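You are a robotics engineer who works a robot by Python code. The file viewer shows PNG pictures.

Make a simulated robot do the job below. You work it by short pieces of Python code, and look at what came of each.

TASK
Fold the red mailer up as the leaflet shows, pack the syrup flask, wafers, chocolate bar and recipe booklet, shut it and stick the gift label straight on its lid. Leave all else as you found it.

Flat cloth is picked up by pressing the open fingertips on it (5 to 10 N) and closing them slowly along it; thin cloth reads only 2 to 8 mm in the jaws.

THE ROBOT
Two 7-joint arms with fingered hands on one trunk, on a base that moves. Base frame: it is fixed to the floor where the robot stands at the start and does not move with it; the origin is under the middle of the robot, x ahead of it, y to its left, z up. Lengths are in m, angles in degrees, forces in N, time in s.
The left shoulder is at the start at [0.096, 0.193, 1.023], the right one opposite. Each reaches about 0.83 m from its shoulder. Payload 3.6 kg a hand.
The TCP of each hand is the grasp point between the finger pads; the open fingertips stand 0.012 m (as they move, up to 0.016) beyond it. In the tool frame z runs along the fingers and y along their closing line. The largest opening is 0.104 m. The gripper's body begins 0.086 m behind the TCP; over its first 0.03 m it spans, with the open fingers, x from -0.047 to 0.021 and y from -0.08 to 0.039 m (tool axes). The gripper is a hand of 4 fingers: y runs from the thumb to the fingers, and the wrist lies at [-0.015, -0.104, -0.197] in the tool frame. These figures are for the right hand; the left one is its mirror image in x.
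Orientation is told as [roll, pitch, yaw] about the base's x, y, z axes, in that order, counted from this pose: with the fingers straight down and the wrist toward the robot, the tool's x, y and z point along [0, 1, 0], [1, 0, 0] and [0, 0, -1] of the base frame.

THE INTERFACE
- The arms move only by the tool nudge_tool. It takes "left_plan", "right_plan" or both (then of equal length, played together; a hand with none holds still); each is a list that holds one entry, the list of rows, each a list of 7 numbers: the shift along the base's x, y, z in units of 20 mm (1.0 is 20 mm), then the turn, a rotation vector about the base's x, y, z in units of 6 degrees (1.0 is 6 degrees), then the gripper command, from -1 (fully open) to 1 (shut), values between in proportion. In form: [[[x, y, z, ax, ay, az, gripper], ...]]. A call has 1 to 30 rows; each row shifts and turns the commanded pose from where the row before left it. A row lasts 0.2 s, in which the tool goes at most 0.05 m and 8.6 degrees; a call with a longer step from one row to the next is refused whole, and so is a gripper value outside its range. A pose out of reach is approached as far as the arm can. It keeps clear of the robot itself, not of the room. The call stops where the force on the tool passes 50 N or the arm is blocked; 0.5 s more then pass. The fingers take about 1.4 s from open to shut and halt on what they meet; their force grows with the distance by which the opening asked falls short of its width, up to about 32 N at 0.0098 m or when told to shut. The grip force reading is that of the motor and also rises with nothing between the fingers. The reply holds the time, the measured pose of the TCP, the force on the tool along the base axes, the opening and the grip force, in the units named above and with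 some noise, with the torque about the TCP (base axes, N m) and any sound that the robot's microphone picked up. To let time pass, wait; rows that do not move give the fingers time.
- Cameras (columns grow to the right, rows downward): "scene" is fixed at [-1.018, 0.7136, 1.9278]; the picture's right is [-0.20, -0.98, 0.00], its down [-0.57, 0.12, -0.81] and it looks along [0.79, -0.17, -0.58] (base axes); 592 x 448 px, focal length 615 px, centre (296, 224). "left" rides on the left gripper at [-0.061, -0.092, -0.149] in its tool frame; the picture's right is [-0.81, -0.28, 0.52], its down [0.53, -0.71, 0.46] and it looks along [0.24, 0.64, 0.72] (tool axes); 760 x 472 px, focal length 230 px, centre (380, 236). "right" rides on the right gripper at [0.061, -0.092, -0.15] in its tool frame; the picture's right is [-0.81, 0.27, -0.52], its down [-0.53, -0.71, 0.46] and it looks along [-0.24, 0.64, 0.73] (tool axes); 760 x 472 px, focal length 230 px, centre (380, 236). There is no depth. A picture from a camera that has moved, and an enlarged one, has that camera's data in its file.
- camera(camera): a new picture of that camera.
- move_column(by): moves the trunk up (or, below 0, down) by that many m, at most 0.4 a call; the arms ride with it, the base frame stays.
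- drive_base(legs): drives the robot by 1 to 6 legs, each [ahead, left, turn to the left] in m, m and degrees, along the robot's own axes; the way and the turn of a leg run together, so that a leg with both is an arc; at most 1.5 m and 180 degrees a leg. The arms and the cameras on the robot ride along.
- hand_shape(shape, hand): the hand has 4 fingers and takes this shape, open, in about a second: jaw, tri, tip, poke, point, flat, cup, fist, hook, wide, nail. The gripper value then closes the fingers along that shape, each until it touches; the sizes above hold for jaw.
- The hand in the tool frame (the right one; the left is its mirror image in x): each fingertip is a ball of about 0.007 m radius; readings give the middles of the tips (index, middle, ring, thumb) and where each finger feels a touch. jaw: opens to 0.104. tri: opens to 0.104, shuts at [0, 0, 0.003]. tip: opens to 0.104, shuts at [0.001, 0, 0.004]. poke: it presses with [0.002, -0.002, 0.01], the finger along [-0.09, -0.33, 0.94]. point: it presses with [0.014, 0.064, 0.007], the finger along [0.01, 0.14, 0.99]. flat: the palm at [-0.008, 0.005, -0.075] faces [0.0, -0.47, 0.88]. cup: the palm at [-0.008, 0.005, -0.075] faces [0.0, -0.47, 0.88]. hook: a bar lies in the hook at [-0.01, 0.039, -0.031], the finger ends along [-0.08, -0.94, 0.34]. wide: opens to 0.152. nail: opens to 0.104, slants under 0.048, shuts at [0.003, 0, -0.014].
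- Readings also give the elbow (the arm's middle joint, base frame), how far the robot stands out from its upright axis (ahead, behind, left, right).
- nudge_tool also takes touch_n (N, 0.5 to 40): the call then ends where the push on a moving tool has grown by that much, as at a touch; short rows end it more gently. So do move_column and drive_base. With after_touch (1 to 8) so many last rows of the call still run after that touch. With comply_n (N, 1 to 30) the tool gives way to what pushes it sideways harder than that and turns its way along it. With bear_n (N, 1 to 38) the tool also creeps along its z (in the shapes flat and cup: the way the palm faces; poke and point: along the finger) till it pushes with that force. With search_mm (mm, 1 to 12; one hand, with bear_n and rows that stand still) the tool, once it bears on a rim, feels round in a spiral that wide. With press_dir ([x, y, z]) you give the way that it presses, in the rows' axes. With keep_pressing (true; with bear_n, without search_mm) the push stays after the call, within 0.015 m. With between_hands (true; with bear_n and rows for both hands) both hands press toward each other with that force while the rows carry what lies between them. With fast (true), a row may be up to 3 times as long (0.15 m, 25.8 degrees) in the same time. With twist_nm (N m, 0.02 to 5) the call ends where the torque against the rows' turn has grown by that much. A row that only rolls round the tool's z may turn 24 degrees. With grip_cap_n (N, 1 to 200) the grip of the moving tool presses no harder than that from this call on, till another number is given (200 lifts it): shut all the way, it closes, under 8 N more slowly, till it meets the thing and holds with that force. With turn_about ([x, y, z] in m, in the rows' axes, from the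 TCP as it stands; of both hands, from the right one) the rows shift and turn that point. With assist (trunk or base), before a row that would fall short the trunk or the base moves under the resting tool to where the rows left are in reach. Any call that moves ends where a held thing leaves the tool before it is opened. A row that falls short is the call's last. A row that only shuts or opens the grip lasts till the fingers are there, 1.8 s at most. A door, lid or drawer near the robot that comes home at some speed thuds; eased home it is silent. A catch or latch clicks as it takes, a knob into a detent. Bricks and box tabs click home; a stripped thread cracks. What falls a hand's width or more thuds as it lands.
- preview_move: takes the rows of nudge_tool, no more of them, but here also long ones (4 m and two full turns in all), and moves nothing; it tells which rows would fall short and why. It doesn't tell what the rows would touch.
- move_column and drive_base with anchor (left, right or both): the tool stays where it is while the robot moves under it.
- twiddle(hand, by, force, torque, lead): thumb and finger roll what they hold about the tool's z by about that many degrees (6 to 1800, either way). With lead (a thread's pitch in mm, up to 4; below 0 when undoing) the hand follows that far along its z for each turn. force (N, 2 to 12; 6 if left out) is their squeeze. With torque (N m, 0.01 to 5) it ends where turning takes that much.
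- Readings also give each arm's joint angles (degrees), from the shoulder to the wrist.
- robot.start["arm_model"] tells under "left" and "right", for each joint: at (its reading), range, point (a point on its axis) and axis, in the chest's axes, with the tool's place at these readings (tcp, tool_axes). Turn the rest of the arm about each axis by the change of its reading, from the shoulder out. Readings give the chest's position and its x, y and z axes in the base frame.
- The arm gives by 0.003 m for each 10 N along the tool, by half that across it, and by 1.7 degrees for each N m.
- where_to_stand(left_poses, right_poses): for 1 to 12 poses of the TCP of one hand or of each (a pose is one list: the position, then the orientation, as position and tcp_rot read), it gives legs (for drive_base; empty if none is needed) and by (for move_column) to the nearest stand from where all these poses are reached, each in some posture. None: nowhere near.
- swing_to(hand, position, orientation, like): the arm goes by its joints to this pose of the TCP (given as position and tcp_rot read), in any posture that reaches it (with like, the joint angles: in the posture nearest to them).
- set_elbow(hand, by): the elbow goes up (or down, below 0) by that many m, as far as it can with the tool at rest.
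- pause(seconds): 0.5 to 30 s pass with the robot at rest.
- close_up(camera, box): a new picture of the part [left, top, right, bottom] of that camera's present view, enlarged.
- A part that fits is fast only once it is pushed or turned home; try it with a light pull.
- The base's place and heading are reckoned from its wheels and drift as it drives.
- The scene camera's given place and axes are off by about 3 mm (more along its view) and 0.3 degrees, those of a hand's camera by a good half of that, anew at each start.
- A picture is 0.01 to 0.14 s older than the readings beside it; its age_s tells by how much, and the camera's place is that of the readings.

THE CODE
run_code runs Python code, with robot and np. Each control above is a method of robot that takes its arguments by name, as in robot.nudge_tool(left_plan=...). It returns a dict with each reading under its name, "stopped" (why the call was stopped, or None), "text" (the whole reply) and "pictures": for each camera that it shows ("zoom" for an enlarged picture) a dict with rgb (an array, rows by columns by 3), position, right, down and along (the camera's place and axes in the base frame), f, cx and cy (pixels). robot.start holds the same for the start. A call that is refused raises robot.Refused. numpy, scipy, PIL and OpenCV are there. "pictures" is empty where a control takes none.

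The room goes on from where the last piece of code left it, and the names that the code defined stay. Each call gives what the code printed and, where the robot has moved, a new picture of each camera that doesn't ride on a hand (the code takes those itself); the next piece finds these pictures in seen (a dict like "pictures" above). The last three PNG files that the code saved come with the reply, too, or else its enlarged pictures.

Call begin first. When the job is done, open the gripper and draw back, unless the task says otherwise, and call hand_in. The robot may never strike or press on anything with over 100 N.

Request:
begin()

```text
The code runs in /workdir/runs/start0.
time: 0.0
left_position: [0.4418, 0.2299, 1.0402]
left_tcp_rot: [0.0, 0.0, 0.1]
left_wrist_force: [0.4, 0.0, -0.4]
left_torque: [0.03, 0.0, 0.06]
left_grip_width: 0.1034
left_gripper_force: 0.1
left_shape: jaw
left_fingertips: [[-0.0063, 0.0578, 0.0027], [0.0117, 0.0589, 0.0041], [0.0286, 0.06, 0.0], [-0.0002, -0.0591, 0.0027]]
left_joint angles: [125.2, 58.5, -38.0, 125.8, 84.0, -115.2, 57.0]
left_elbow: [0.2722, 0.4475, 1.0418]
right_position: [0.4435, -0.1602, 1.0236]
right_tcp_rot: [0.0, 0.0, 0.0]
right_wrist_force: [0.1, -0.8, -0.3]
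right_torque: [0.03, -0.02, 0.0]
right_grip_width: 0.1036
right_gripper_force: 0.0
right_shape: jaw
right_fingertips: [[0.0061, 0.0585, 0.0037], [-0.0106, 0.0595, 0.0036], [-0.0284, 0.0594, -0.0001], [0.0003, -0.0586, 0.002]]
right_joint angles: [130.5, 48.6, -48.0, 128.6, -97.9, 115.2, -109.7]
right_elbow: [0.3173, -0.4109, 1.0531]
trunk travel left (down, up): [-0.25, 0.286]
robot x, y, heading: [0.002, 0.0022, -0.1]
stands out: [0.518, 0.292, 0.526, 0.487]
chest position: [0.08, 0.0001, 1.0346]
chest axes: [[0.8012, 0.0, -0.5984], [0.0, 1.0, 0.0], [0.5984, 0.0, 0.8012]]
at 0 s; pictures: scene
```

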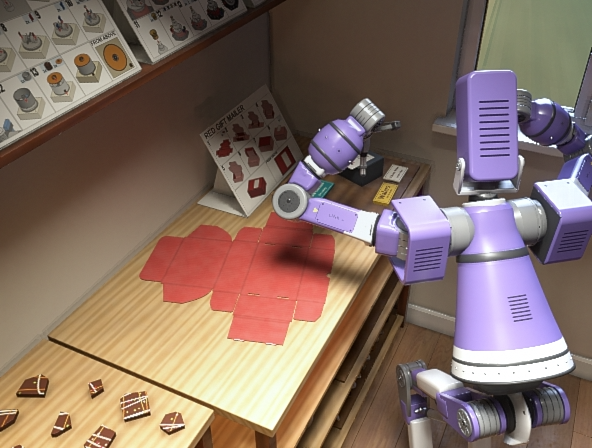

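```python
from PIL import Image
import json
def save(p,name):
    Image.fromarray(np.asarray(p['rgb']).astype(np.uint8)).save(name)
print(robot.start.keys())
r=robot.close_up(camera='scene',box=[190,75,320,220]); save(r['pictures']['zoom'],'a.png')
print(r['text'])
r=robot.camera(camera='left'); save(r['pictures']['left'],'b.png'); print(r['text'])
print({k:v for k,v in r['pictures']['left'].items() if k!='rgb'})
r=robot.camera(camera='right'); save(r['pictures']['right'],'c.png')
print({k:v for k,v in r['pictures']['right'].items() if k!='rgb'})
print(robot.start['arm_model'])
```

```text
dict_keys(['stopped', 'text', 'time', 'left_position', 'left_tcp_rot', 'left_wrist_force', 'left_torque', 'left_grip_width', 'left_gripper_force', 'left_shape', 'left_fingertips', 'left_joint angles', 'left_elbow', 'right_position', 'right_tcp_rot', 'right_wrist_force', 'right_torque', 'right_grip_width', 'right_gripper_force', 'right_shape', 'right_fingertips', 'right_joint angles', 'right_elbow', 'trunk travel left (down, up)', 'robot x, y, heading', 'stands out', 'chest position', 'chest axes', 'pictures', 'arm_model'])
3.09 times; it has an f, cx and cy of its own
taken
{'position': array([0.3478, 0.1686, 1.1894]), 'right': array([-0.2767, -0.8108, -0.5159]), 'down': array([-0.7136,  0.5329, -0.4547]), 'along': array([ 0.6436,  0.2423, -0.726 ]), 'f': 229.7, 'cx': 380.0, 'cy': 236.0, 'age_s': 0.038}
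{'position': array([ 0.3508, -0.0981,  1.1734]), 'right': array([ 0.2737, -0.8113,  0.5167]), 'down': array([-0.7139, -0.5314, -0.4561]), 'along': array([ 0.6446, -0.2439, -0.7246]), 'f': 229.7, 'cx': 380.0, 'cy': 236.0, 'age_s': 0.045}
{'left': {'at': [125.22, 58.53, -37.97, 125.77, 84.01, -115.17, 57.01], 'range': [[-66.0, 170.0], [-23.0, 147.0], [-147.0, 147.0], [2.0, 144.0], [-164.0, 164.0], [-115.0, 115.0], [-172.0, 172.0]], 'point': [[0.02, 0.1246, 0.0], [0.02, 0.1926, 0.0], [0.0599, 0.2724, 0.0282], [0.1523, 0.4494, 0.1215], [0.137, 0.3941, 0.1994], [0.0841, 0.2454, 0.3153], [0.1369, 0.2454, 0.3]], 'axis': [[0.0, -1.0, 0.0], [-0.5768, 0.0, 0.8169], [-0.4264, -0.8529, -0.3011], [0.9041, -0.4115, -0.1148], [0.2704, 0.7591, -0.5922], [-0.2347, -0.5445, -0.8052], [-0.9601, 0.0, 0.2798]], 'slides': [False, False, False, False, False, False, False], 'tcp': [0.2858, 0.2304, 0.2198], 'tool_axes': [[0.0, 1.0, 0.0], [0.8012, 0.0, 0.5983], [0.5983, 0.0, -0.8012]]}, 'right': {'at': [130.48, 48.62, -47.96, 128.6, -97.89, 115.16, -109.73], 'range': [[-66.0, 170.0], [-23.0, 147.0], [-147.0, 147.0], [2.0, 144.0], [-164.0, 164.0], [-115.0, 115.0], [-172.0, 172.0]], 'point': [[0.02, -0.1246, 0.0], [0.02, -0.1926, 0.0], [0.0671, -0.2628, 0.0402], [0.1766, -0.4124, 0.1593], [0.1581, -0.3421, 0.223], [0.095, -0.1753, 0.3039], [0.1478, -0.1753, 0.2885]], 'axis': [[0.0, -1.0, 0.0], [0.6492, 0.0, -0.7606], [0.5028, -0.7504, 0.4291], [-0.8643, -0.4427, 0.2387], [-0.3222, 0.8518, 0.4131], [-0.2638, 0.3383, -0.9033], [0.9599, -0.0001, -0.2804]], 'slides': [False, False, False, False, False, False, False], 'tcp': [0.2967, -0.1603, 0.2082], 'tool_axes': [[0.0003, 1.0, 0.0007], [0.8016, -0.0007, 0.5978], [0.5978, 0.0004, -0.8016]]}}
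at 0 s; pictures: a.png, b.png, c.png
```

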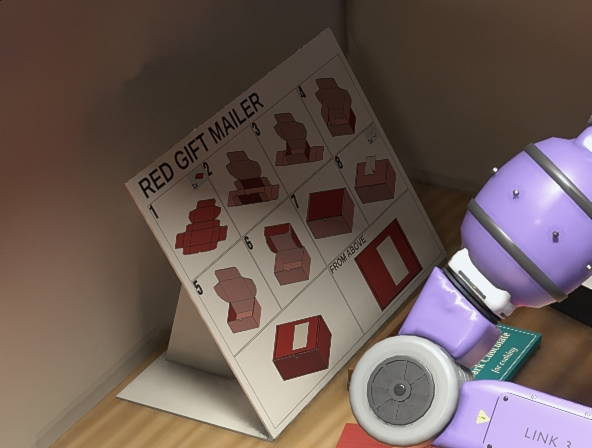

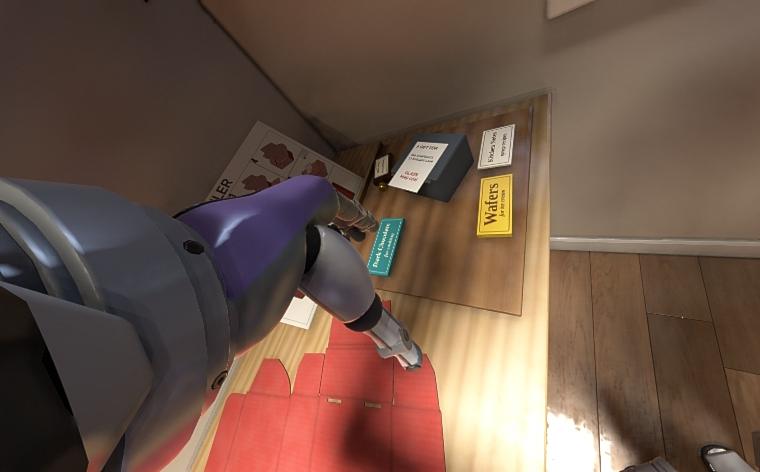

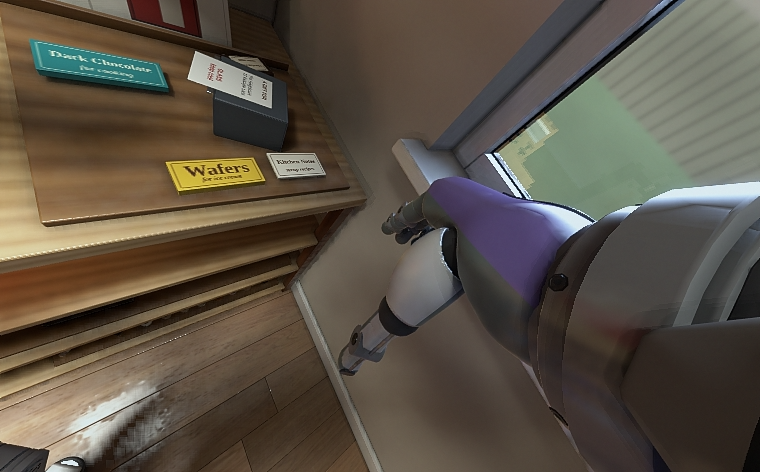

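```python
import cv2
def ray(p,u,v):
    d=np.array(p['along'])+np.array(p['right'])*(u-p['cx'])/p['f']+np.array(p['down'])*(v-p['cy'])/p['f']
    return np.array(p['position']),d/np.linalg.norm(d)
def onz(p,u,v,z):
    o,d=ray(p,u,v); return o+d*(z-o[2])/d[2]
def proj(p,X):
    X=np.asarray(X,float)-np.array(p['position'])
    a=X@np.array(p['along'])
    return np.stack([p['cx']+p['f']*(X@np.array(p['right']))/a,p['cy']+p['f']*(X@np.array(p['down']))/a],-1)
def tri(obs):
    A=np.zeros((3,3));b=np.zeros(3)
    for p,u,v in obs:
        o,d=ray(p,u,v);M=np.eye(3)-np.outer(d,d);A+=M;b+=M@o
    X=np.linalg.solve(A,b)
    return X,[np.round(proj(p,X)-[u,v],1) for p,u,v in obs]
def zoom(cam,box,name=None):
    p=robot.close_up(camera=cam,box=[int(b) for b in box])['pictures']['zoom']
    if name: save(p,name)
    return p
def cam(c,name=None):
    p=robot.camera(camera=c)['pictures'][c]
    if name: save(p,name)
    return p
S0=robot.start['pictures']['scene']
print({k:v for k,v in S0.items() if k!='rgb'})
L0=cam('left');R0=cam('right')
z1=zoom('scene',[205,110,275,170],'a.png')
z2=zoom('scene',[215,145,300,210],'b.png')
z3=zoom('scene',[130,195,345,355],'c.png')
```

```text
{'position': array([-1.018 ,  0.7136,  1.9278]), 'right': array([-0.2049, -0.9788,  0.    ]), 'down': array([-0.5726,  0.1199, -0.811 ]), 'along': array([ 0.7938, -0.1662, -0.585 ]), 'f': 615.4, 'cx': 296.0, 'cy': 224.0, 'age_s': 0.065}
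at 0 s; pictures: a.png, b.png, c.png
```

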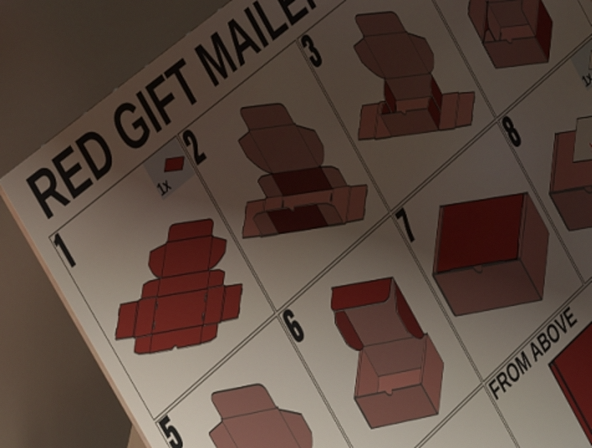

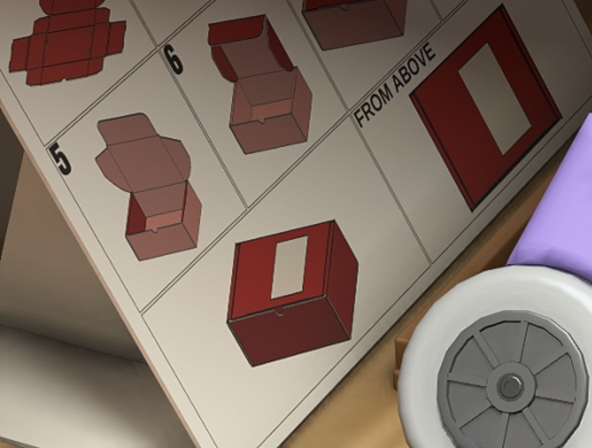

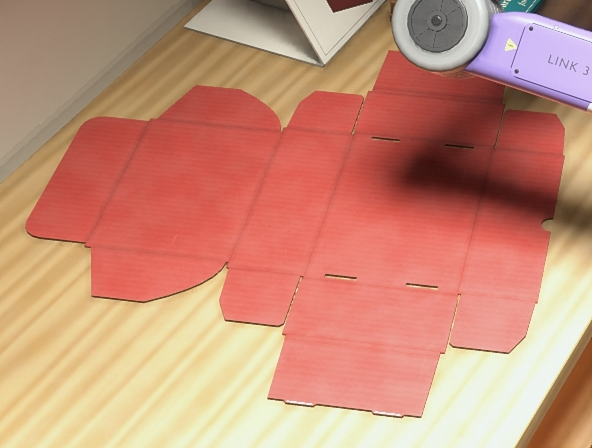

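```python
zl1=zoom('left',[200,290,460,472],'a.png')
zl2=zoom('left',[340,100,560,290],'b.png')
zr1=zoom('right',[20,0,350,220],'c.png')
```

```text
at 0 s; pictures: a.png, b.png, c.png
```

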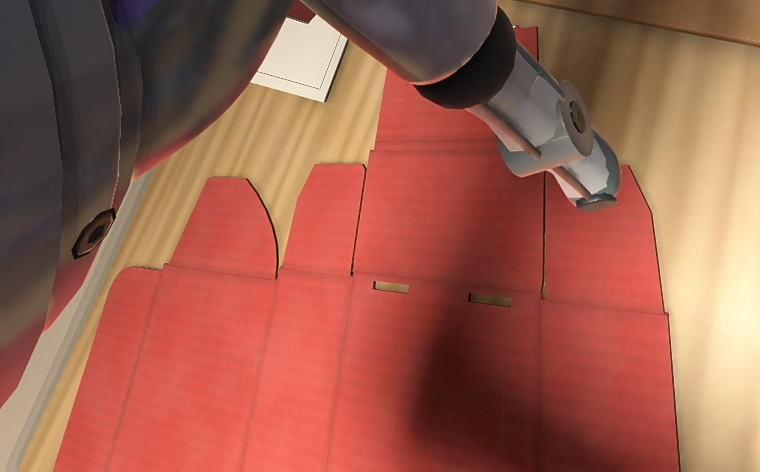

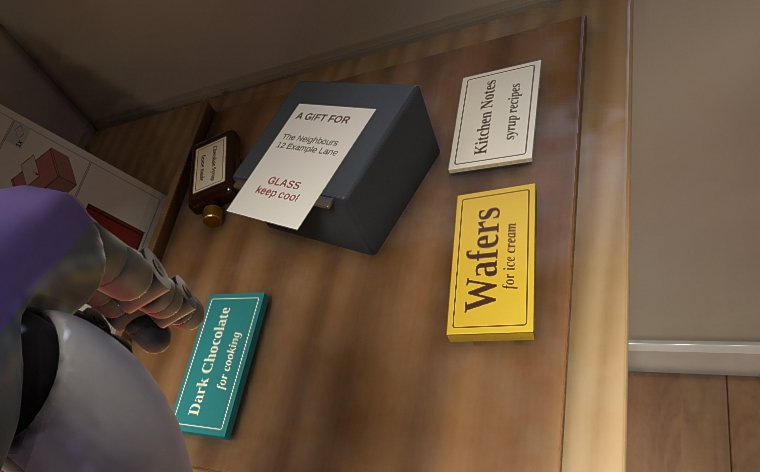

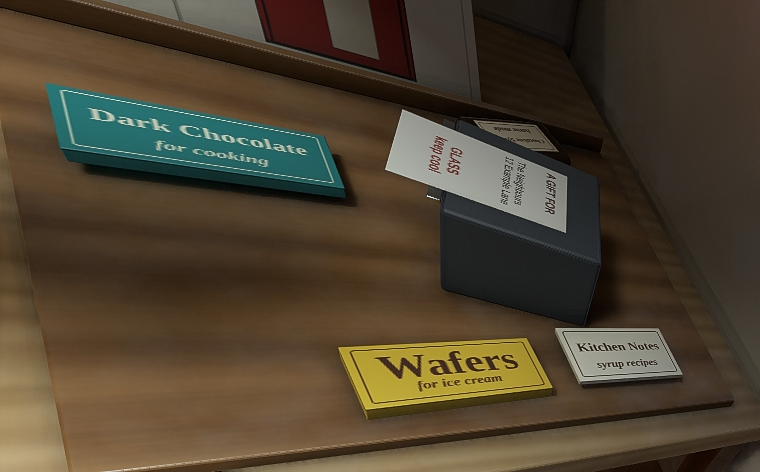

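```python
np.set_printoptions(precision=4,suppress=True,linewidth=150)
print(tri([(z3,386,138.5),(zl1,391,287)]))
print(tri([(z3,459,146),(zl1,490,300)]))
print(tri([(z3,313,92),(zl1,316,164)]))
print(tri([(z3,195,86),(zl1,208,177)]))
print(tri([(z3,564,156),(zl1,668,313)]))
print('wafers')
print(tri([(zl2,457,195),(zr1,526,338)]))
print(tri([(zl2,535,184),(zr1,553,388)]))
print(tri([(zl2,533,333),(zr1,364,410)]))
print(tri([(zl2,446,335),(zr1,338,347)]))
print('book')
print(tri([(zl2,464,77),(zr1,659,328)]))
print(tri([(zl2,541,60),(zr1,683,376)]))
print(tri([(zl2,532,158),(zr1,578,381)]))
print(tri([(zl2,448,169),(zr1,555,328)]))
print('choc')
print(tri([(zl2,212,294),(zr1,322,136)]))
print(tri([(zl2,264,292),(zr1,344,188)]))
print(tri([(zl2,224,437),(zr1,60,149)]))
print('label')
print(tri([(zl2,299,104),(zr1,567,176)]))
print(tri([(zl2,376,109),(zr1,566,233)]))
print(tri([(zl2,297,230),(zr1,385,170)]))
print(tri([(zl2,226,210),(zr1,402,110)]))
print('board corner',tri([(zl2,583,16),(zr1,733,401)]))
```

```text
(array([0.4246, 0.49  , 0.8021]), [array([0.5, 0.4]), array([-0.9, -0.4])])
(array([0.3948, 0.415 , 0.8024]), [array([0.7, 0.5]), array([-1.4, -0.5])])
(array([0.5317, 0.5552, 0.7977]), [array([0.5, 0.6]), array([-1. , -0.5])])
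(array([0.5706, 0.6855, 0.7991]), [array([-0.1, -0.3]), array([0.3, 0.2])])
(array([0.3569, 0.308 , 0.8011]), [array([0.6, 0.2]), array([-1.2, -0.4])])
wafers
(array([0.6537, 0.0604, 0.8227]), [array([0.2, 0.3]), array([ 0.1, -0.3])])
(array([0.6245, 0.0179, 0.8215]), [array([-0.2, -0.4]), array([-0.3,  0.3])])
(array([0.5251, 0.0868, 0.8225]), [array([-0.2, -0.3]), array([-0.3,  0.2])])
(array([0.5556, 0.129 , 0.8222]), [array([-0.4, -0.6]), array([-0.5,  0.5])])
book
(array([ 0.7586, -0.0102,  0.8244]), [array([-0.1, -0.3]), array([-0.2,  0.2])])
(array([ 0.725 , -0.056 ,  0.8213]), [array([0.3, 0.5]), array([ 0.2, -0.4])])
(array([0.6426, 0.0072, 0.8253]), [array([0.1, 0.1]), array([-0. , -0.1])])
(array([0.6804, 0.0517, 0.8239]), [array([0.1, 0.2]), array([ 0.1, -0.2])])
choc
(array([0.7079, 0.2684, 0.8294]), [array([-0.2, -0.4]), array([-0.3,  0.4])])
(array([0.677 , 0.2259, 0.8268]), [array([-0.1, -0.2]), array([-0.1,  0.1])])
(array([0.5744, 0.3057, 0.8257]), [array([-0.1, -0.3]), array([-0.3,  0.2])])
label
(array([0.782 , 0.1159, 0.886 ]), [array([-0.2, -0.5]), array([-0.3,  0.4])])
(array([0.7167, 0.0759, 0.8861]), [array([-0.1, -0.2]), array([-0.1,  0.1])])
(array([0.6575, 0.1738, 0.8852]), [array([-0.2, -0.3]), array([-0.2,  0.3])])
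(array([0.723 , 0.2133, 0.8855]), [array([0.2, 0.3]), array([ 0.2, -0.4])])
board corner (array([ 0.7521, -0.1101,  0.8082]), [array([0.8, 1.4]), array([ 0.6, -1. ])])
at 0 s; pictures: none, as the robot has not moved
```

```python
def rect(p,z,x0,x1,y0,y1,res=0.001,O=(0,0),ang=0,grid=0.05,name=None,gain=1.0,lab=True):
    # picture: right = +a (frame x), up = +b (frame y)
    W=int(round((x1-x0)/res));H=int(round((y1-y0)/res))
    a=x0+(np.arange(W)+.5)*res;b=y1-(np.arange(H)+.5)*res
    A,B=np.meshgrid(a,b);c,s=np.cos(np.radians(ang)),np.sin(np.radians(ang))
    X=np.stack([O[0]+c*A-s*B,O[1]+s*A+c*B,np.full_like(A,z)],-1)
    uv=proj(p,X).astype(np.float32)-0.5
    dep=(X-np.array(p['position']))@np.array(p['along'])
    uv[dep<0.01]=-100
    im=cv2.remap(np.asarray(p['rgb']).astype(np.uint8),uv[...,0],uv[...,1],cv2.INTER_CUBIC)
    im=np.clip(im*gain,0,255).astype(np.uint8)
    if grid:
        ov=im.copy()
        for g in np.arange(np.ceil(x0/grid-1e-6),np.floor(x1/grid+1e-6)+1)*grid:
            u=int(round((g-x0)/res));cv2.line(ov,(u,0),(u,H),(0,255,255),1)
        for g in np.arange(np.ceil(y0/grid-1e-6),np.floor(y1/grid+1e-6)+1)*grid:
            v=int(round((y1-g)/res));cv2.line(ov,(0,v),(W,v),(0,255,255),1)
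        im=cv2.addWeighted(ov,0.35,im,0.65,0)
        if lab:
            for g in np.arange(np.ceil(x0/grid-1e-6),np.floor(x1/grid+1e-6)+1)*grid:
                u=int(round((g-x0)/res));cv2.putText(im,'%d'%round(g*1000),(u+2,12),0,0.38,(255,255,255),1)
            for g in np.arange(np.ceil(y0/grid-1e-6),np.floor(y1/grid+1e-6)+1)*grid:
                v=int(round((y1-g)/res));cv2.putText(im,'%d'%round(g*1000),(2,v-2),0,0.38,(255,255,255),1)
    if name: Image.fromarray(im).save(name)
    return im
rect(S0,0.80,-0.5,1.1,-0.3,1.3,res=0.0016,grid=0.1,name='a.png')
rect(z3,0.802,-0.05,0.7,0.2,1.0,res=0.0008,grid=0.05,name='b.png');
```

```text
at 0 s; pictures: a.png, b.png
```

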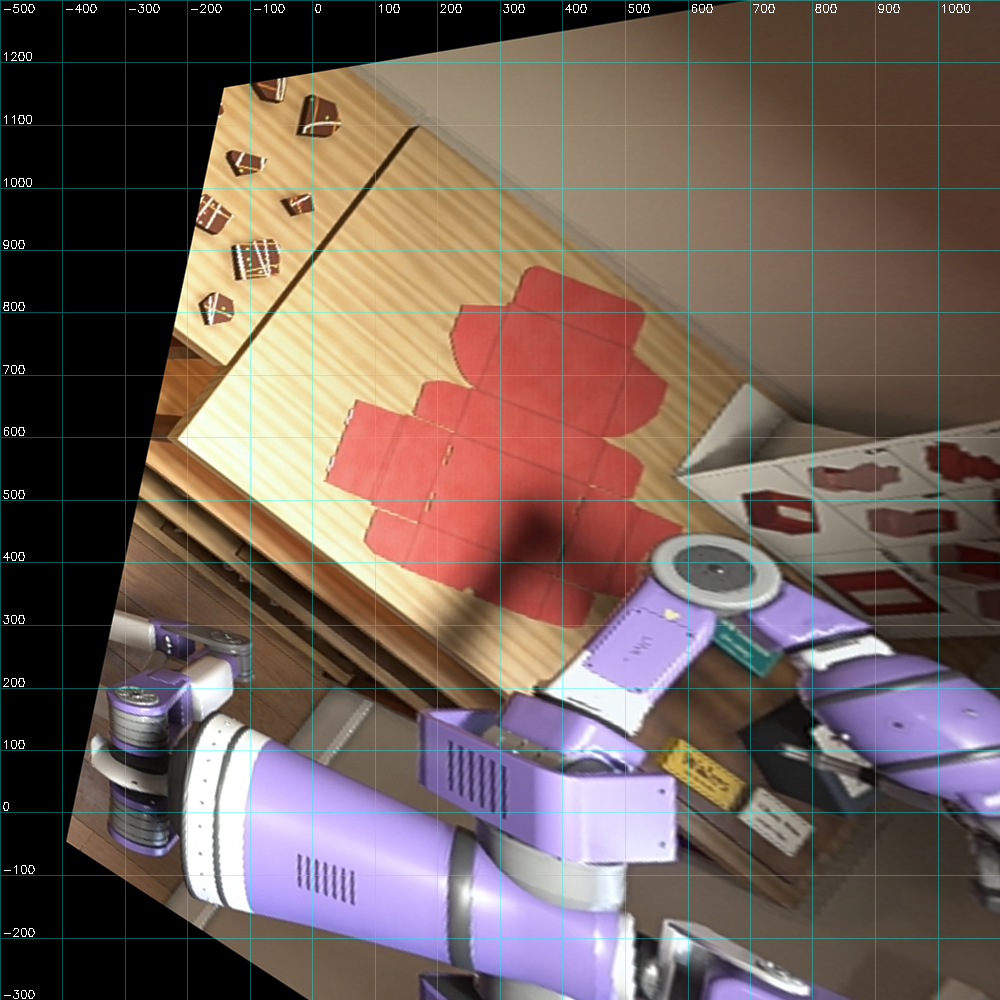

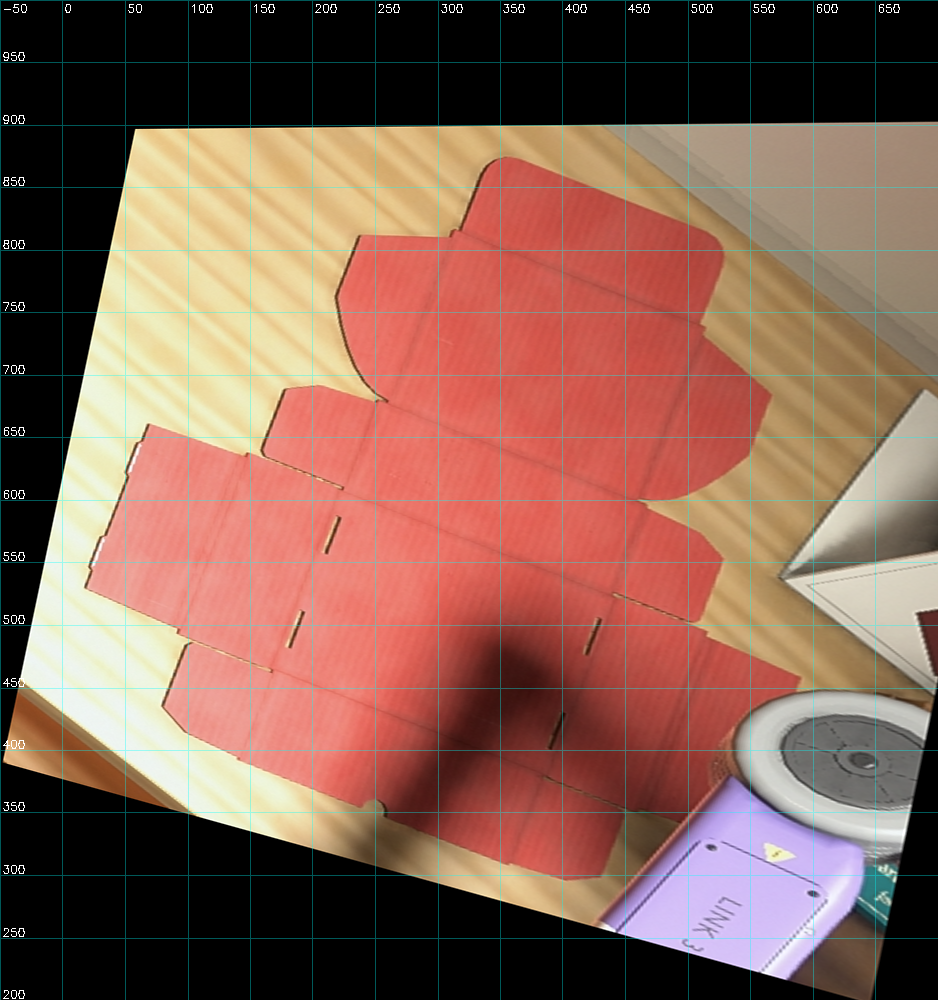

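```python
MO=np.array([0.3057,0.4935]);MA=-21.5
rect(z3,0.802,-0.32,0.32,-0.2,0.42,res=0.00065,O=MO,ang=MA,grid=0.05,name='a.png')
rect(zl1,0.802,-0.1,0.32,-0.2,0.42,res=0.00065,O=MO,ang=MA,grid=0.05,name='b.png')
z4=zoom('scene',[218,300,300,352],'c.png')
```

```text
at 0 s; pictures: a.png, b.png, c.png
```

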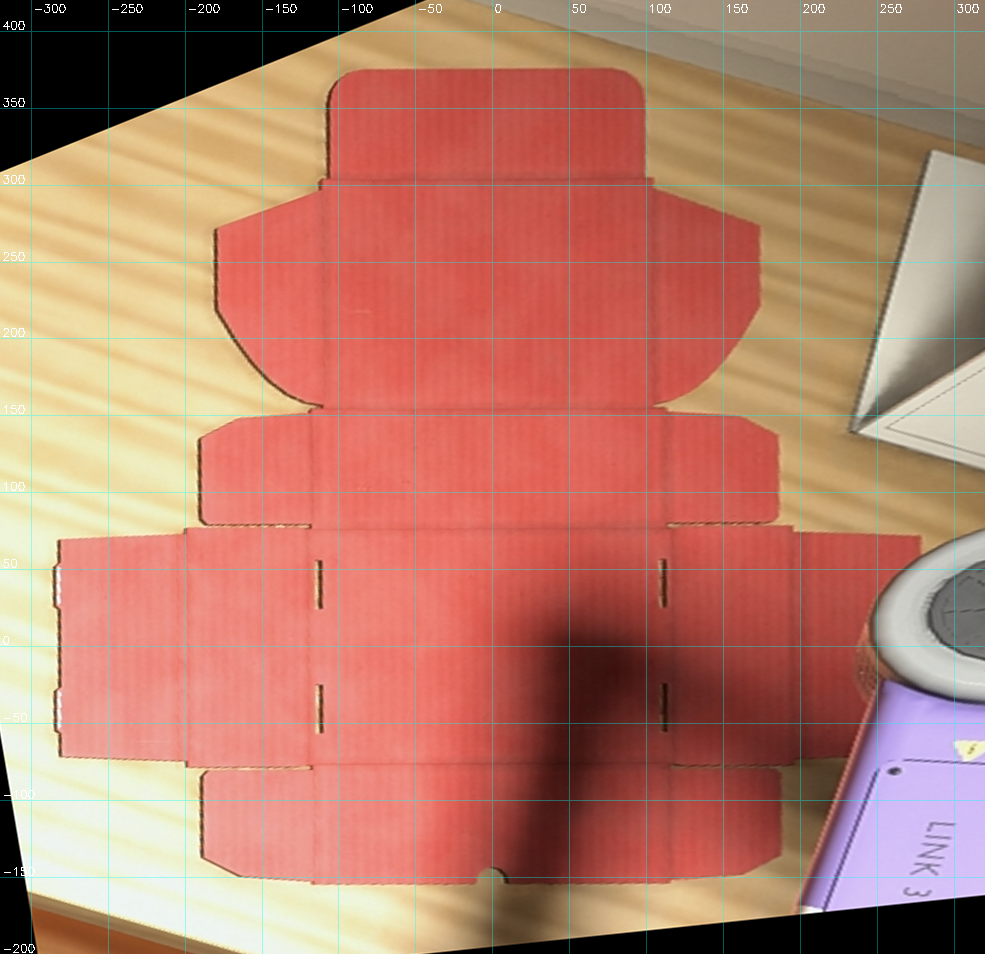

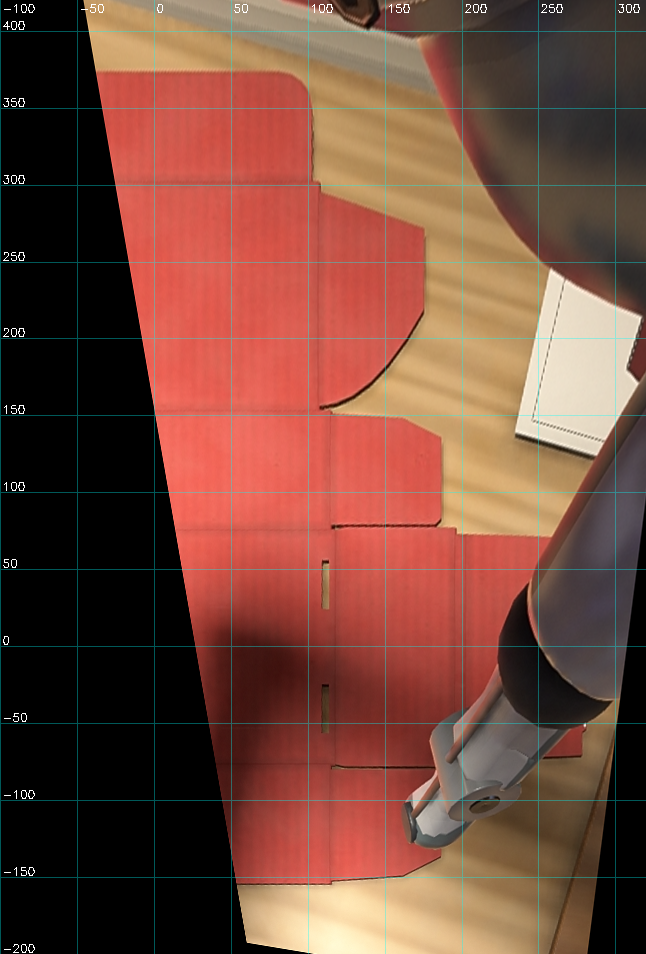

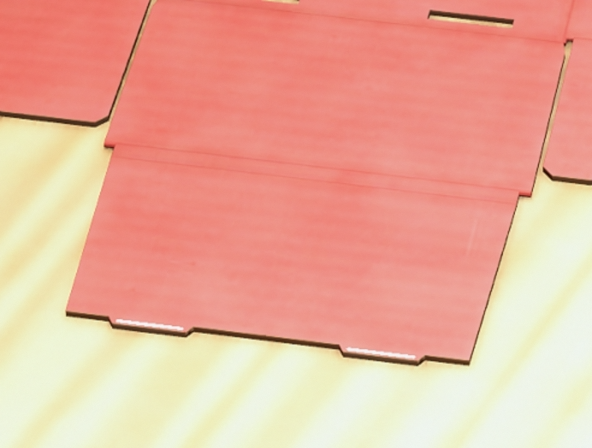

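```python
r=robot.drive_base(legs=[[0,0,53.3]]);print(r['text'])
L1=cam('left','a.png');R1=cam('right','b.png')
```

```text
time: 2.7
left_position: [0.0696, 0.4922, 1.0395]
left_tcp_rot: [-0.2, 0.0, 54.3]
left_wrist_force: [-0.3, -0.5, 0.4]
left_torque: [0.0, 0.0, 0.0]
left_grip_width: 0.1034
left_gripper_force: 0.0
left_shape: jaw
left_fingertips: [[-0.0063, 0.0578, 0.0027], [0.0117, 0.0589, 0.0041], [0.0286, 0.06, 0.0], [-0.0002, -0.0591, 0.0027]]
left_joint angles: [125.2, 58.6, -37.9, 125.8, 84.0, -115.1, 57.0]
left_elbow: [-0.2032, 0.4839, 1.0412]
right_position: [0.387, 0.2664, 1.0237]
right_tcp_rot: [0.0, 0.1, 54.4]
right_wrist_force: [-0.1, 0.5, -0.5]
right_torque: [-0.02, 0.01, 0.02]
right_grip_width: 0.1036
right_gripper_force: 0.0
right_shape: jaw
right_fingertips: [[0.0061, 0.0585, 0.0037], [-0.0106, 0.0595, 0.0036], [-0.0284, 0.0594, -0.0001], [0.0003, -0.0586, 0.002]]
right_joint angles: [130.5, 48.6, -48.0, 128.6, -97.9, 115.2, -109.7]
right_elbow: [0.5215, 0.0161, 1.0576]
trunk travel left (down, up): [-0.25, 0.286]
robot x, y, heading: [0.0002, 0.0008, 54.3]
stands out: [0.518, 0.292, 0.527, 0.487]
chest position: [0.0475, 0.0651, 1.0339]
chest axes: [[0.4674, 0.6507, -0.5984], [-0.8122, 0.5833, -0.0001], [0.349, 0.4861, 0.8012]]
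at 3 s; pictures: scene, a.png, b.png
```

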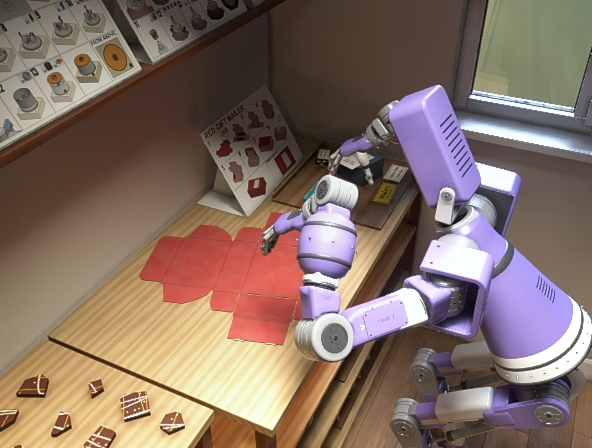

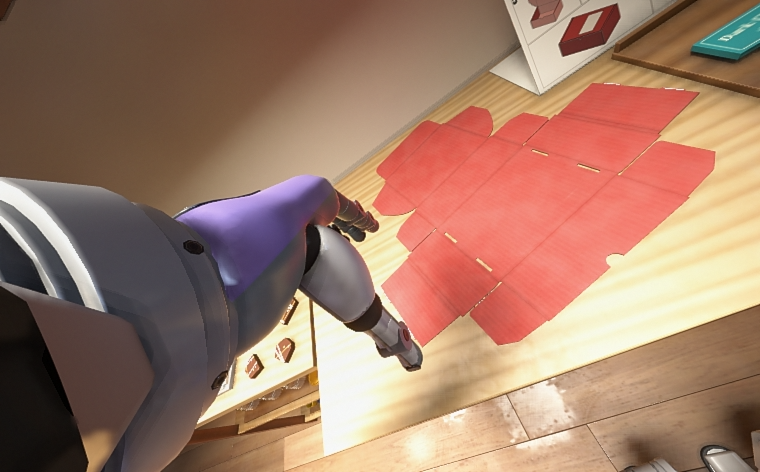

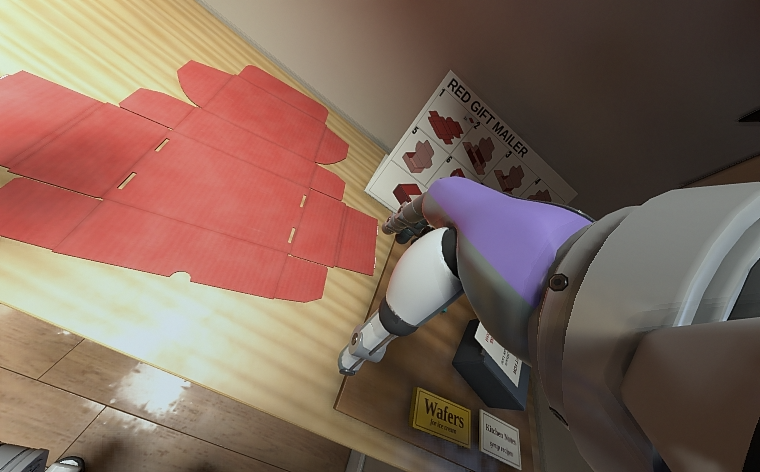

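```python
from scipy.spatial.transform import Rotation as Rot, Slerp
RZ0=np.array([[0,1,0],[1,0,0],[0,0,-1.]]).T
def rpy2R(rpy): return Rot.from_euler('xyz',rpy,degrees=True).as_matrix()@RZ0
def R2rpy(R): return Rot.from_matrix(R@RZ0.T).as_euler('xyz',degrees=True)
def Rv(axis,deg):
    axis=np.asarray(axis,float);return Rot.from_rotvec(axis/np.linalg.norm(axis)*np.radians(deg)).as_matrix()
ST=dict(r); GR={'left':-1.0,'right':-1.0}
def upd(r):
    for k,v in r.items():
        if k!='pictures': ST[k]=v
    return r
def pos(h): return np.array(ST[h+'_position'],float)
def rot(h): return rpy2R(ST[h+'_tcp_rot'])
def w2g(w): return float(np.clip(1-2*w/0.104,-1,1))
def rows_for(h,wps,v=0.03,w=7.0,n=None):
    # wps: list of (pos,R,grip)
    p0,R0_,g0=pos(h),rot(h),GR[h];rows=[]
    for i,(p,R,g) in enumerate(wps):
        p=p0 if p is None else np.asarray(p,float);R=R0_ if R is None else R;g=g0 if g is None else g
        d=p-p0;rv=Rot.from_matrix(R@R0_.T).as_rotvec(degrees=True)
        k=max(1,int(np.ceil(np.linalg.norm(d)/v-1e-6)),int(np.ceil(np.linalg.norm(rv)/w-1e-6))) if n is None else n[i]
        for j in range(k): rows.append([*(d/k/0.02),*(rv/k/6),g])
        p0,R0_,g0=p,R,g
    return [[float(x) for x in q] for q in rows]
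def brief(r,hs=('left','right')):
    s='t=%.1f stopped=%s'%(r.get('time',-1),r.get('stopped'))
    for h in hs:
        s+='\n %s p=%s rpy=%s F=%s w=%s gf=%s'%(h,r[h+'_position'],r[h+'_tcp_rot'],r[h+'_wrist_force'],r[h+'_grip_width'],r[h+'_gripper_force'])
    known=('time','left_','right_','trunk','robot x','stands','chest')
    ex=[l for l in r['text'].split('\n') if not l.startswith(known) or 'touch' in l]
    if ex: s+='\n '+' | '.join(ex)
    print(s)
def run(plans,quiet=False,**kw):
    N=max(len(v) for v in plans.values())
    for h in plans:
        while len(plans[h])<N: plans[h].append([0,0,0,0,0,0,plans[h][-1][6]])
    for i in range(0,N,30):
        a={h+'_plan':[plans[h][i:i+30]] for h in plans}
        r=upd(robot.nudge_tool(**a,**kw))
        for h in plans: GR[h]=plans[h][min(i+29,N-1)][6]
        if r['stopped']: break
    if not quiet or r['stopped']: brief(r,tuple(plans))
    return r
def go(h,p=None,R=None,g=None,v=0.03,w=7.0,**kw):
    return run({h:rows_for(h,[(p,R,g)],v,w)},**kw)
def path(h,wps,v=0.03,w=7.0,**kw):
    return run({h:rows_for(h,wps,v,w)},**kw)
def prev(h,wps):
    rows=rows_for(h,wps,0.05,8.5)
    if len(rows)>30: rows=rows_for(h,wps,0.2,30)
    r=robot.preview_move(**{h+'_plan':[rows]});print(r['text'][:900]);return r
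prev('right',[(np.array([0.45,0.16,1.04]),rpy2R([0,0,20]),None)])
```

```text
every row is in reach
right fingertips at the last pose, as now bent (base frame): [[0.504, 0.185, 1.037], [0.51, 0.169, 1.036], [0.516, 0.153, 1.04], [0.396, 0.139, 1.038]]
at 3 s; pictures: scene
```

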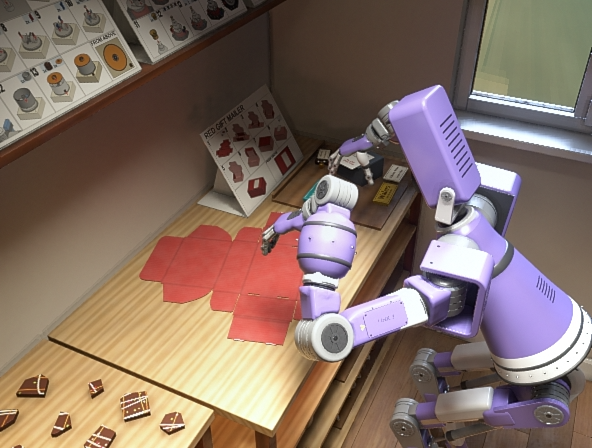

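```python
go('right',[0.53,0.16,1.04],rpy2R([0,0,15]))
R2=cam('right','a.png')
```

```text
t=4.3 stopped=None
 right p=[0.533, 0.1587, 1.0393] rpy=[0.0, 0.0, 14.9] F=[1.2, -0.1, 0.3] w=0.1039 gf=0.0
 right joints allow a turn about the tool's z of: [0.0, -60.0]
at 4 s; pictures: scene, a.png
```

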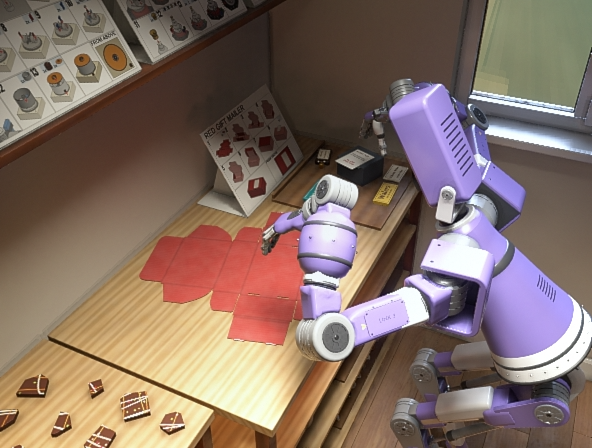

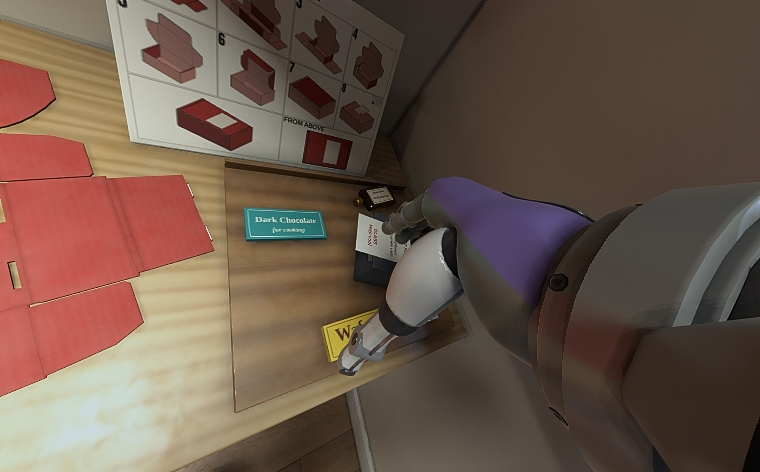

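```python
Rr=Rv([0.8,-0.6,0],25)@rpy2R([0,0,20])
go('right',[0.60,0.17,1.08],Rr)
R3=cam('right','a.png')
```

```text
t=5.7 stopped=None
 right p=[0.5979, 0.1699, 1.0816] rpy=[14.6, -20.8, 17.2] F=[0.4, 0.2, 0.1] w=0.1039 gf=0.0
 right joints allow a turn about the tool's z of: [40.0, -50.0]
at 6 s; pictures: scene, a.png
```

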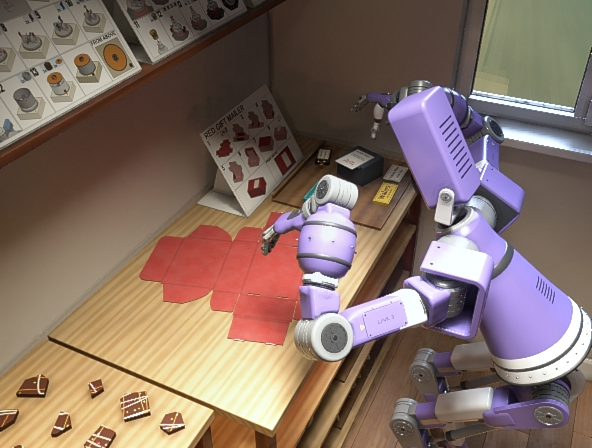

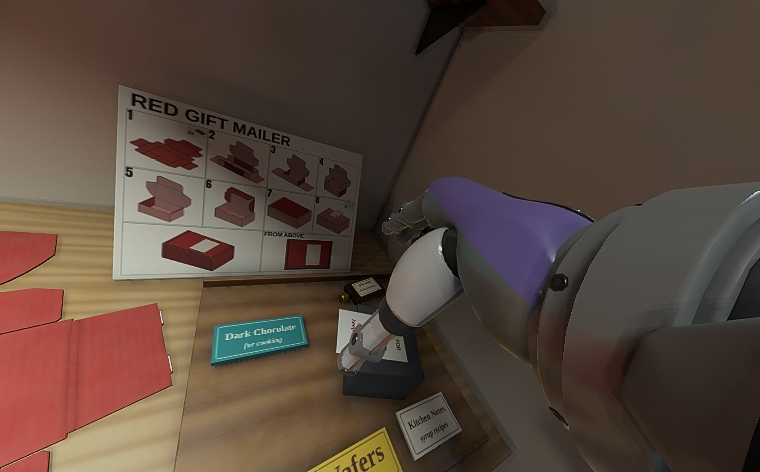

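```python
def bright(p,name,g=1.8):
    Image.fromarray(np.clip(np.asarray(p['rgb']).astype(float)*g,0,255).astype(np.uint8)).save(name)
za=zoom('right',[115,100,275,230]);bright(za,'a.png',1.7)
zb=zoom('right',[255,135,370,240]);bright(zb,'b.png',2.0)
zc=zoom('right',[150,215,350,285]);bright(zc,'c.png',1.6)
```

```text
at 6 s; pictures: a.png, b.png, c.png
```

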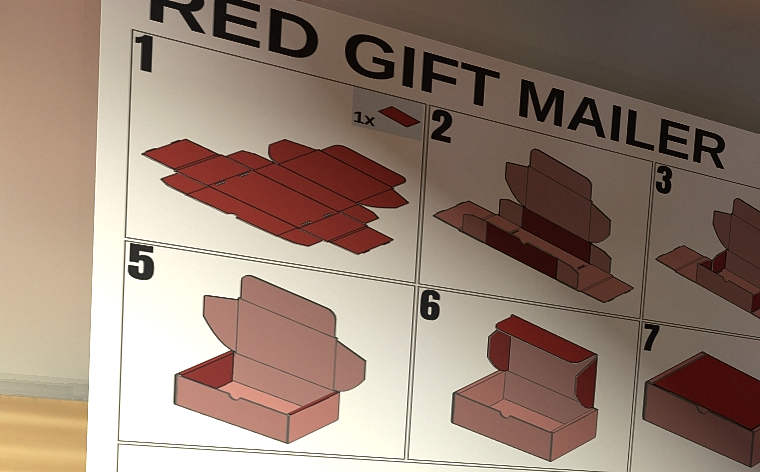

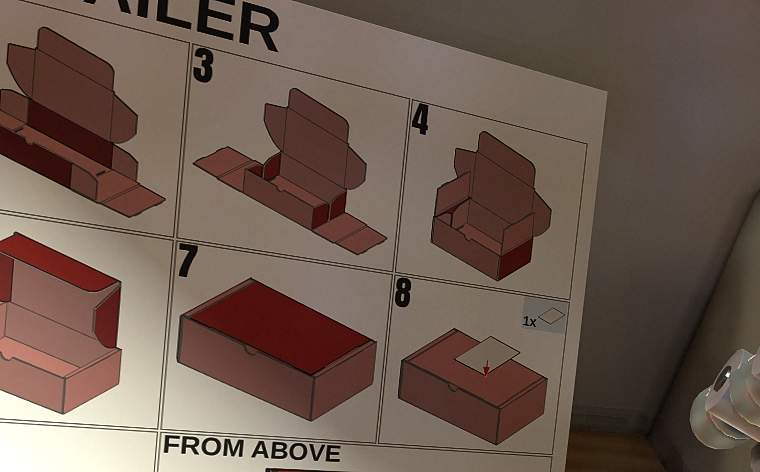

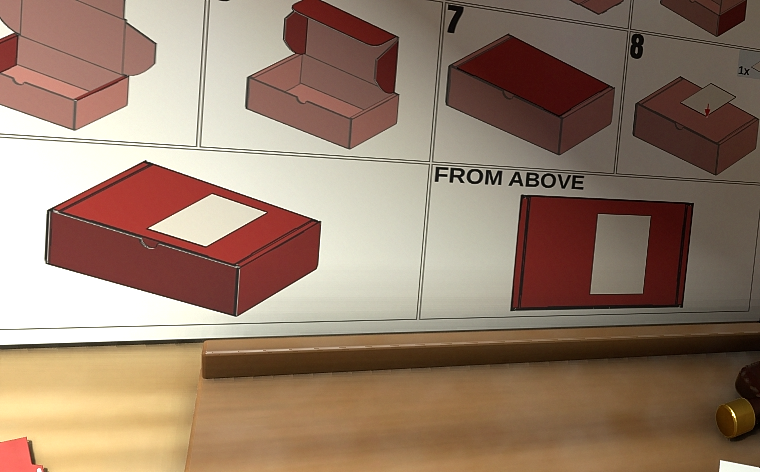

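```python
zd=zoom('right',[275,230,345,277]);bright(zd,'a.png',1.8)
r=upd(robot.hand_shape(shape='nail',hand='left'));print(r['text'])
go('left',g=w2g(0.03))
print(ST['left_fingertips'])
ze=zoom('scene',[245,195,325,265],'b.png')
zf=zoom('left',[290,170,470,330],'c.png')
```

```text
time: 6.6
left_position: [0.0701, 0.4922, 1.04]
left_tcp_rot: [-0.1, 0.0, 54.3]
left_wrist_force: [0.1, -0.5, 0.2]
left_torque: [-0.01, -0.01, 0.0]
left_grip_width: 0.0978
left_gripper_force: 0.1
left_shape: nail
left_fingertips: [[0.0006, 0.0569, 0.0021], [0.0089, -0.0038, -0.043], [0.0254, -0.0071, -0.0516], [-0.0002, -0.0591, 0.0027]]
left_joint angles: [126.2, 58.5, -38.3, 125.4, 84.4, -115.3, 57.0]
left_elbow: [-0.2041, 0.4861, 1.0408]
right_position: [0.5978, 0.1698, 1.0811]
right_tcp_rot: [14.5, -20.7, 17.3]
right_wrist_force: [1.0, 0.0, 0.7]
right_torque: [0.02, 0.02, -0.01]
right_grip_width: 0.1039
right_gripper_force: 0.1
right_shape: jaw
right_fingertips: [[0.0061, 0.0585, 0.0037], [-0.0106, 0.0595, 0.0036], [-0.0284, 0.0594, -0.0001], [0.0003, -0.0586, 0.002]]
right_joint angles: [155.6, 84.3, -75.9, 124.4, -115.6, 93.2, -110.1]
right_elbow: [0.4867, -0.1737, 1.052]
trunk travel left (down, up): [-0.247, 0.289]
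robot x, y, heading: [0.0002, 0.0008, 54.3]
stands out: [0.548, 0.292, 0.526, 0.567]
chest position: [0.0463, 0.0664, 1.031]
chest axes: [[0.4671, 0.6489, -0.6006], [-0.8116, 0.5842, 0.0], [0.3509, 0.4875, 0.7995]]
t=8.4 stopped=None
 left p=[0.0702, 0.4922, 1.04] rpy=[-0.1, 0.0, 54.3] F=[0.0, -0.5, -0.4] w=0.0304 gf=0.1
 left joints allow a turn about the tool's z of: [150.0, -40.0]
[[-0.0027, 0.0223, -0.0136], [0.0088, -0.0026, -0.0473], [0.0245, -0.0067, -0.0554], [-0.0025, -0.0225, -0.0153]]
at 8 s; pictures: scene, a.png, b.png, c.png
```

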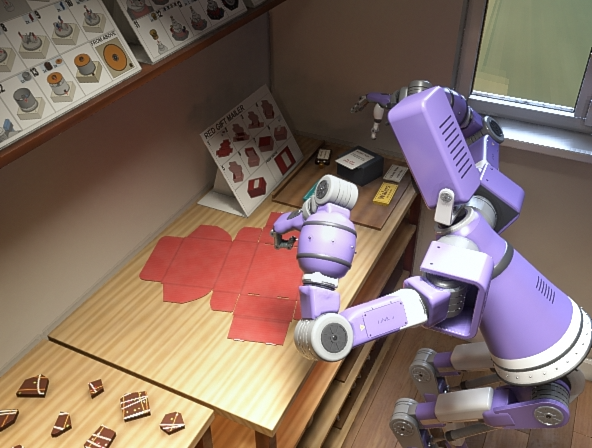

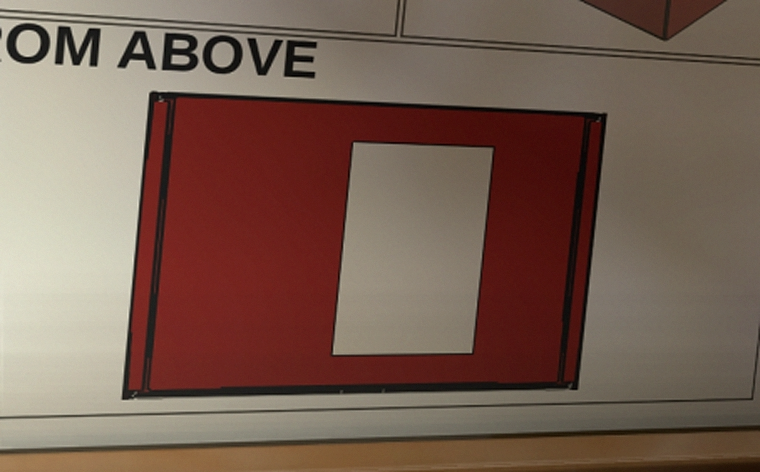

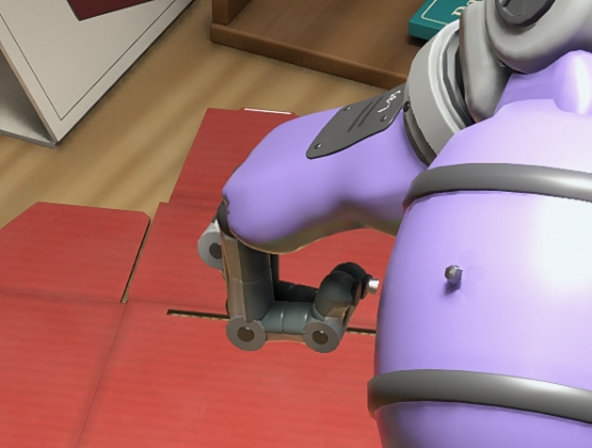

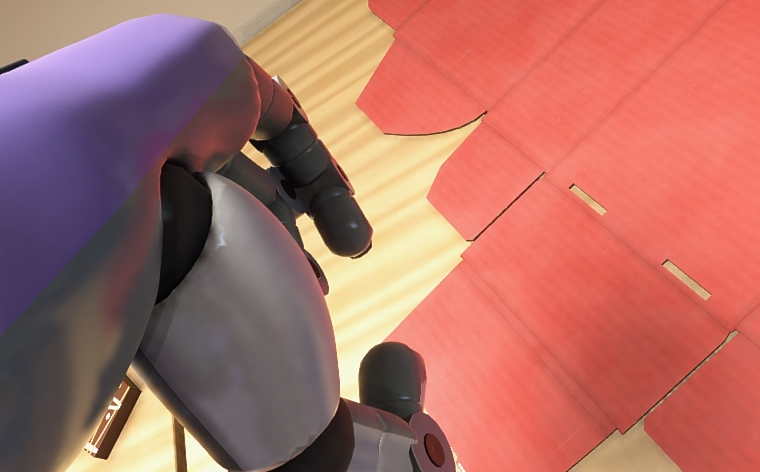

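```python
Hh=cv2.getPerspectiveTransform(np.float32([[150,92],[606,114],[578,390],[122,399]]),np.float32([[-118,78],[118,78],[118,-78],[-118,-78]]))
print(cv2.perspectiveTransform(np.float32([[[353,141],[494,147],[473,353],[332,355]]]),Hh))
rect(L1,0.802,-0.32,0.32,-0.2,0.42,res=0.0008,O=MO,ang=MA,grid=0.05,name='a.png')
rect(R1,0.802,-0.32,0.32,-0.2,0.42,res=0.0008,O=MO,ang=MA,grid=0.05,name='b.png')
go('right',[0.36,0.36,1.0],rpy2R([0,0,110]))
R4=cam('right','c.png')
```

```text
[[[-17.2036  57.3362]
  [ 57.3115  57.0733]
  [ 56.9822 -56.3317]
  [-17.4534 -56.6175]]]
t=11.7 stopped=None
 right p=[0.3592, 0.3602, 1.0004] rpy=[0.0, 0.1, 110.1] F=[-0.9, 0.9, -0.7] w=0.1039 gf=0.0
 right joints allow a turn about the tool's z of: [150.0, 0.0]
at 12 s; pictures: scene, a.png, b.png, c.png
```

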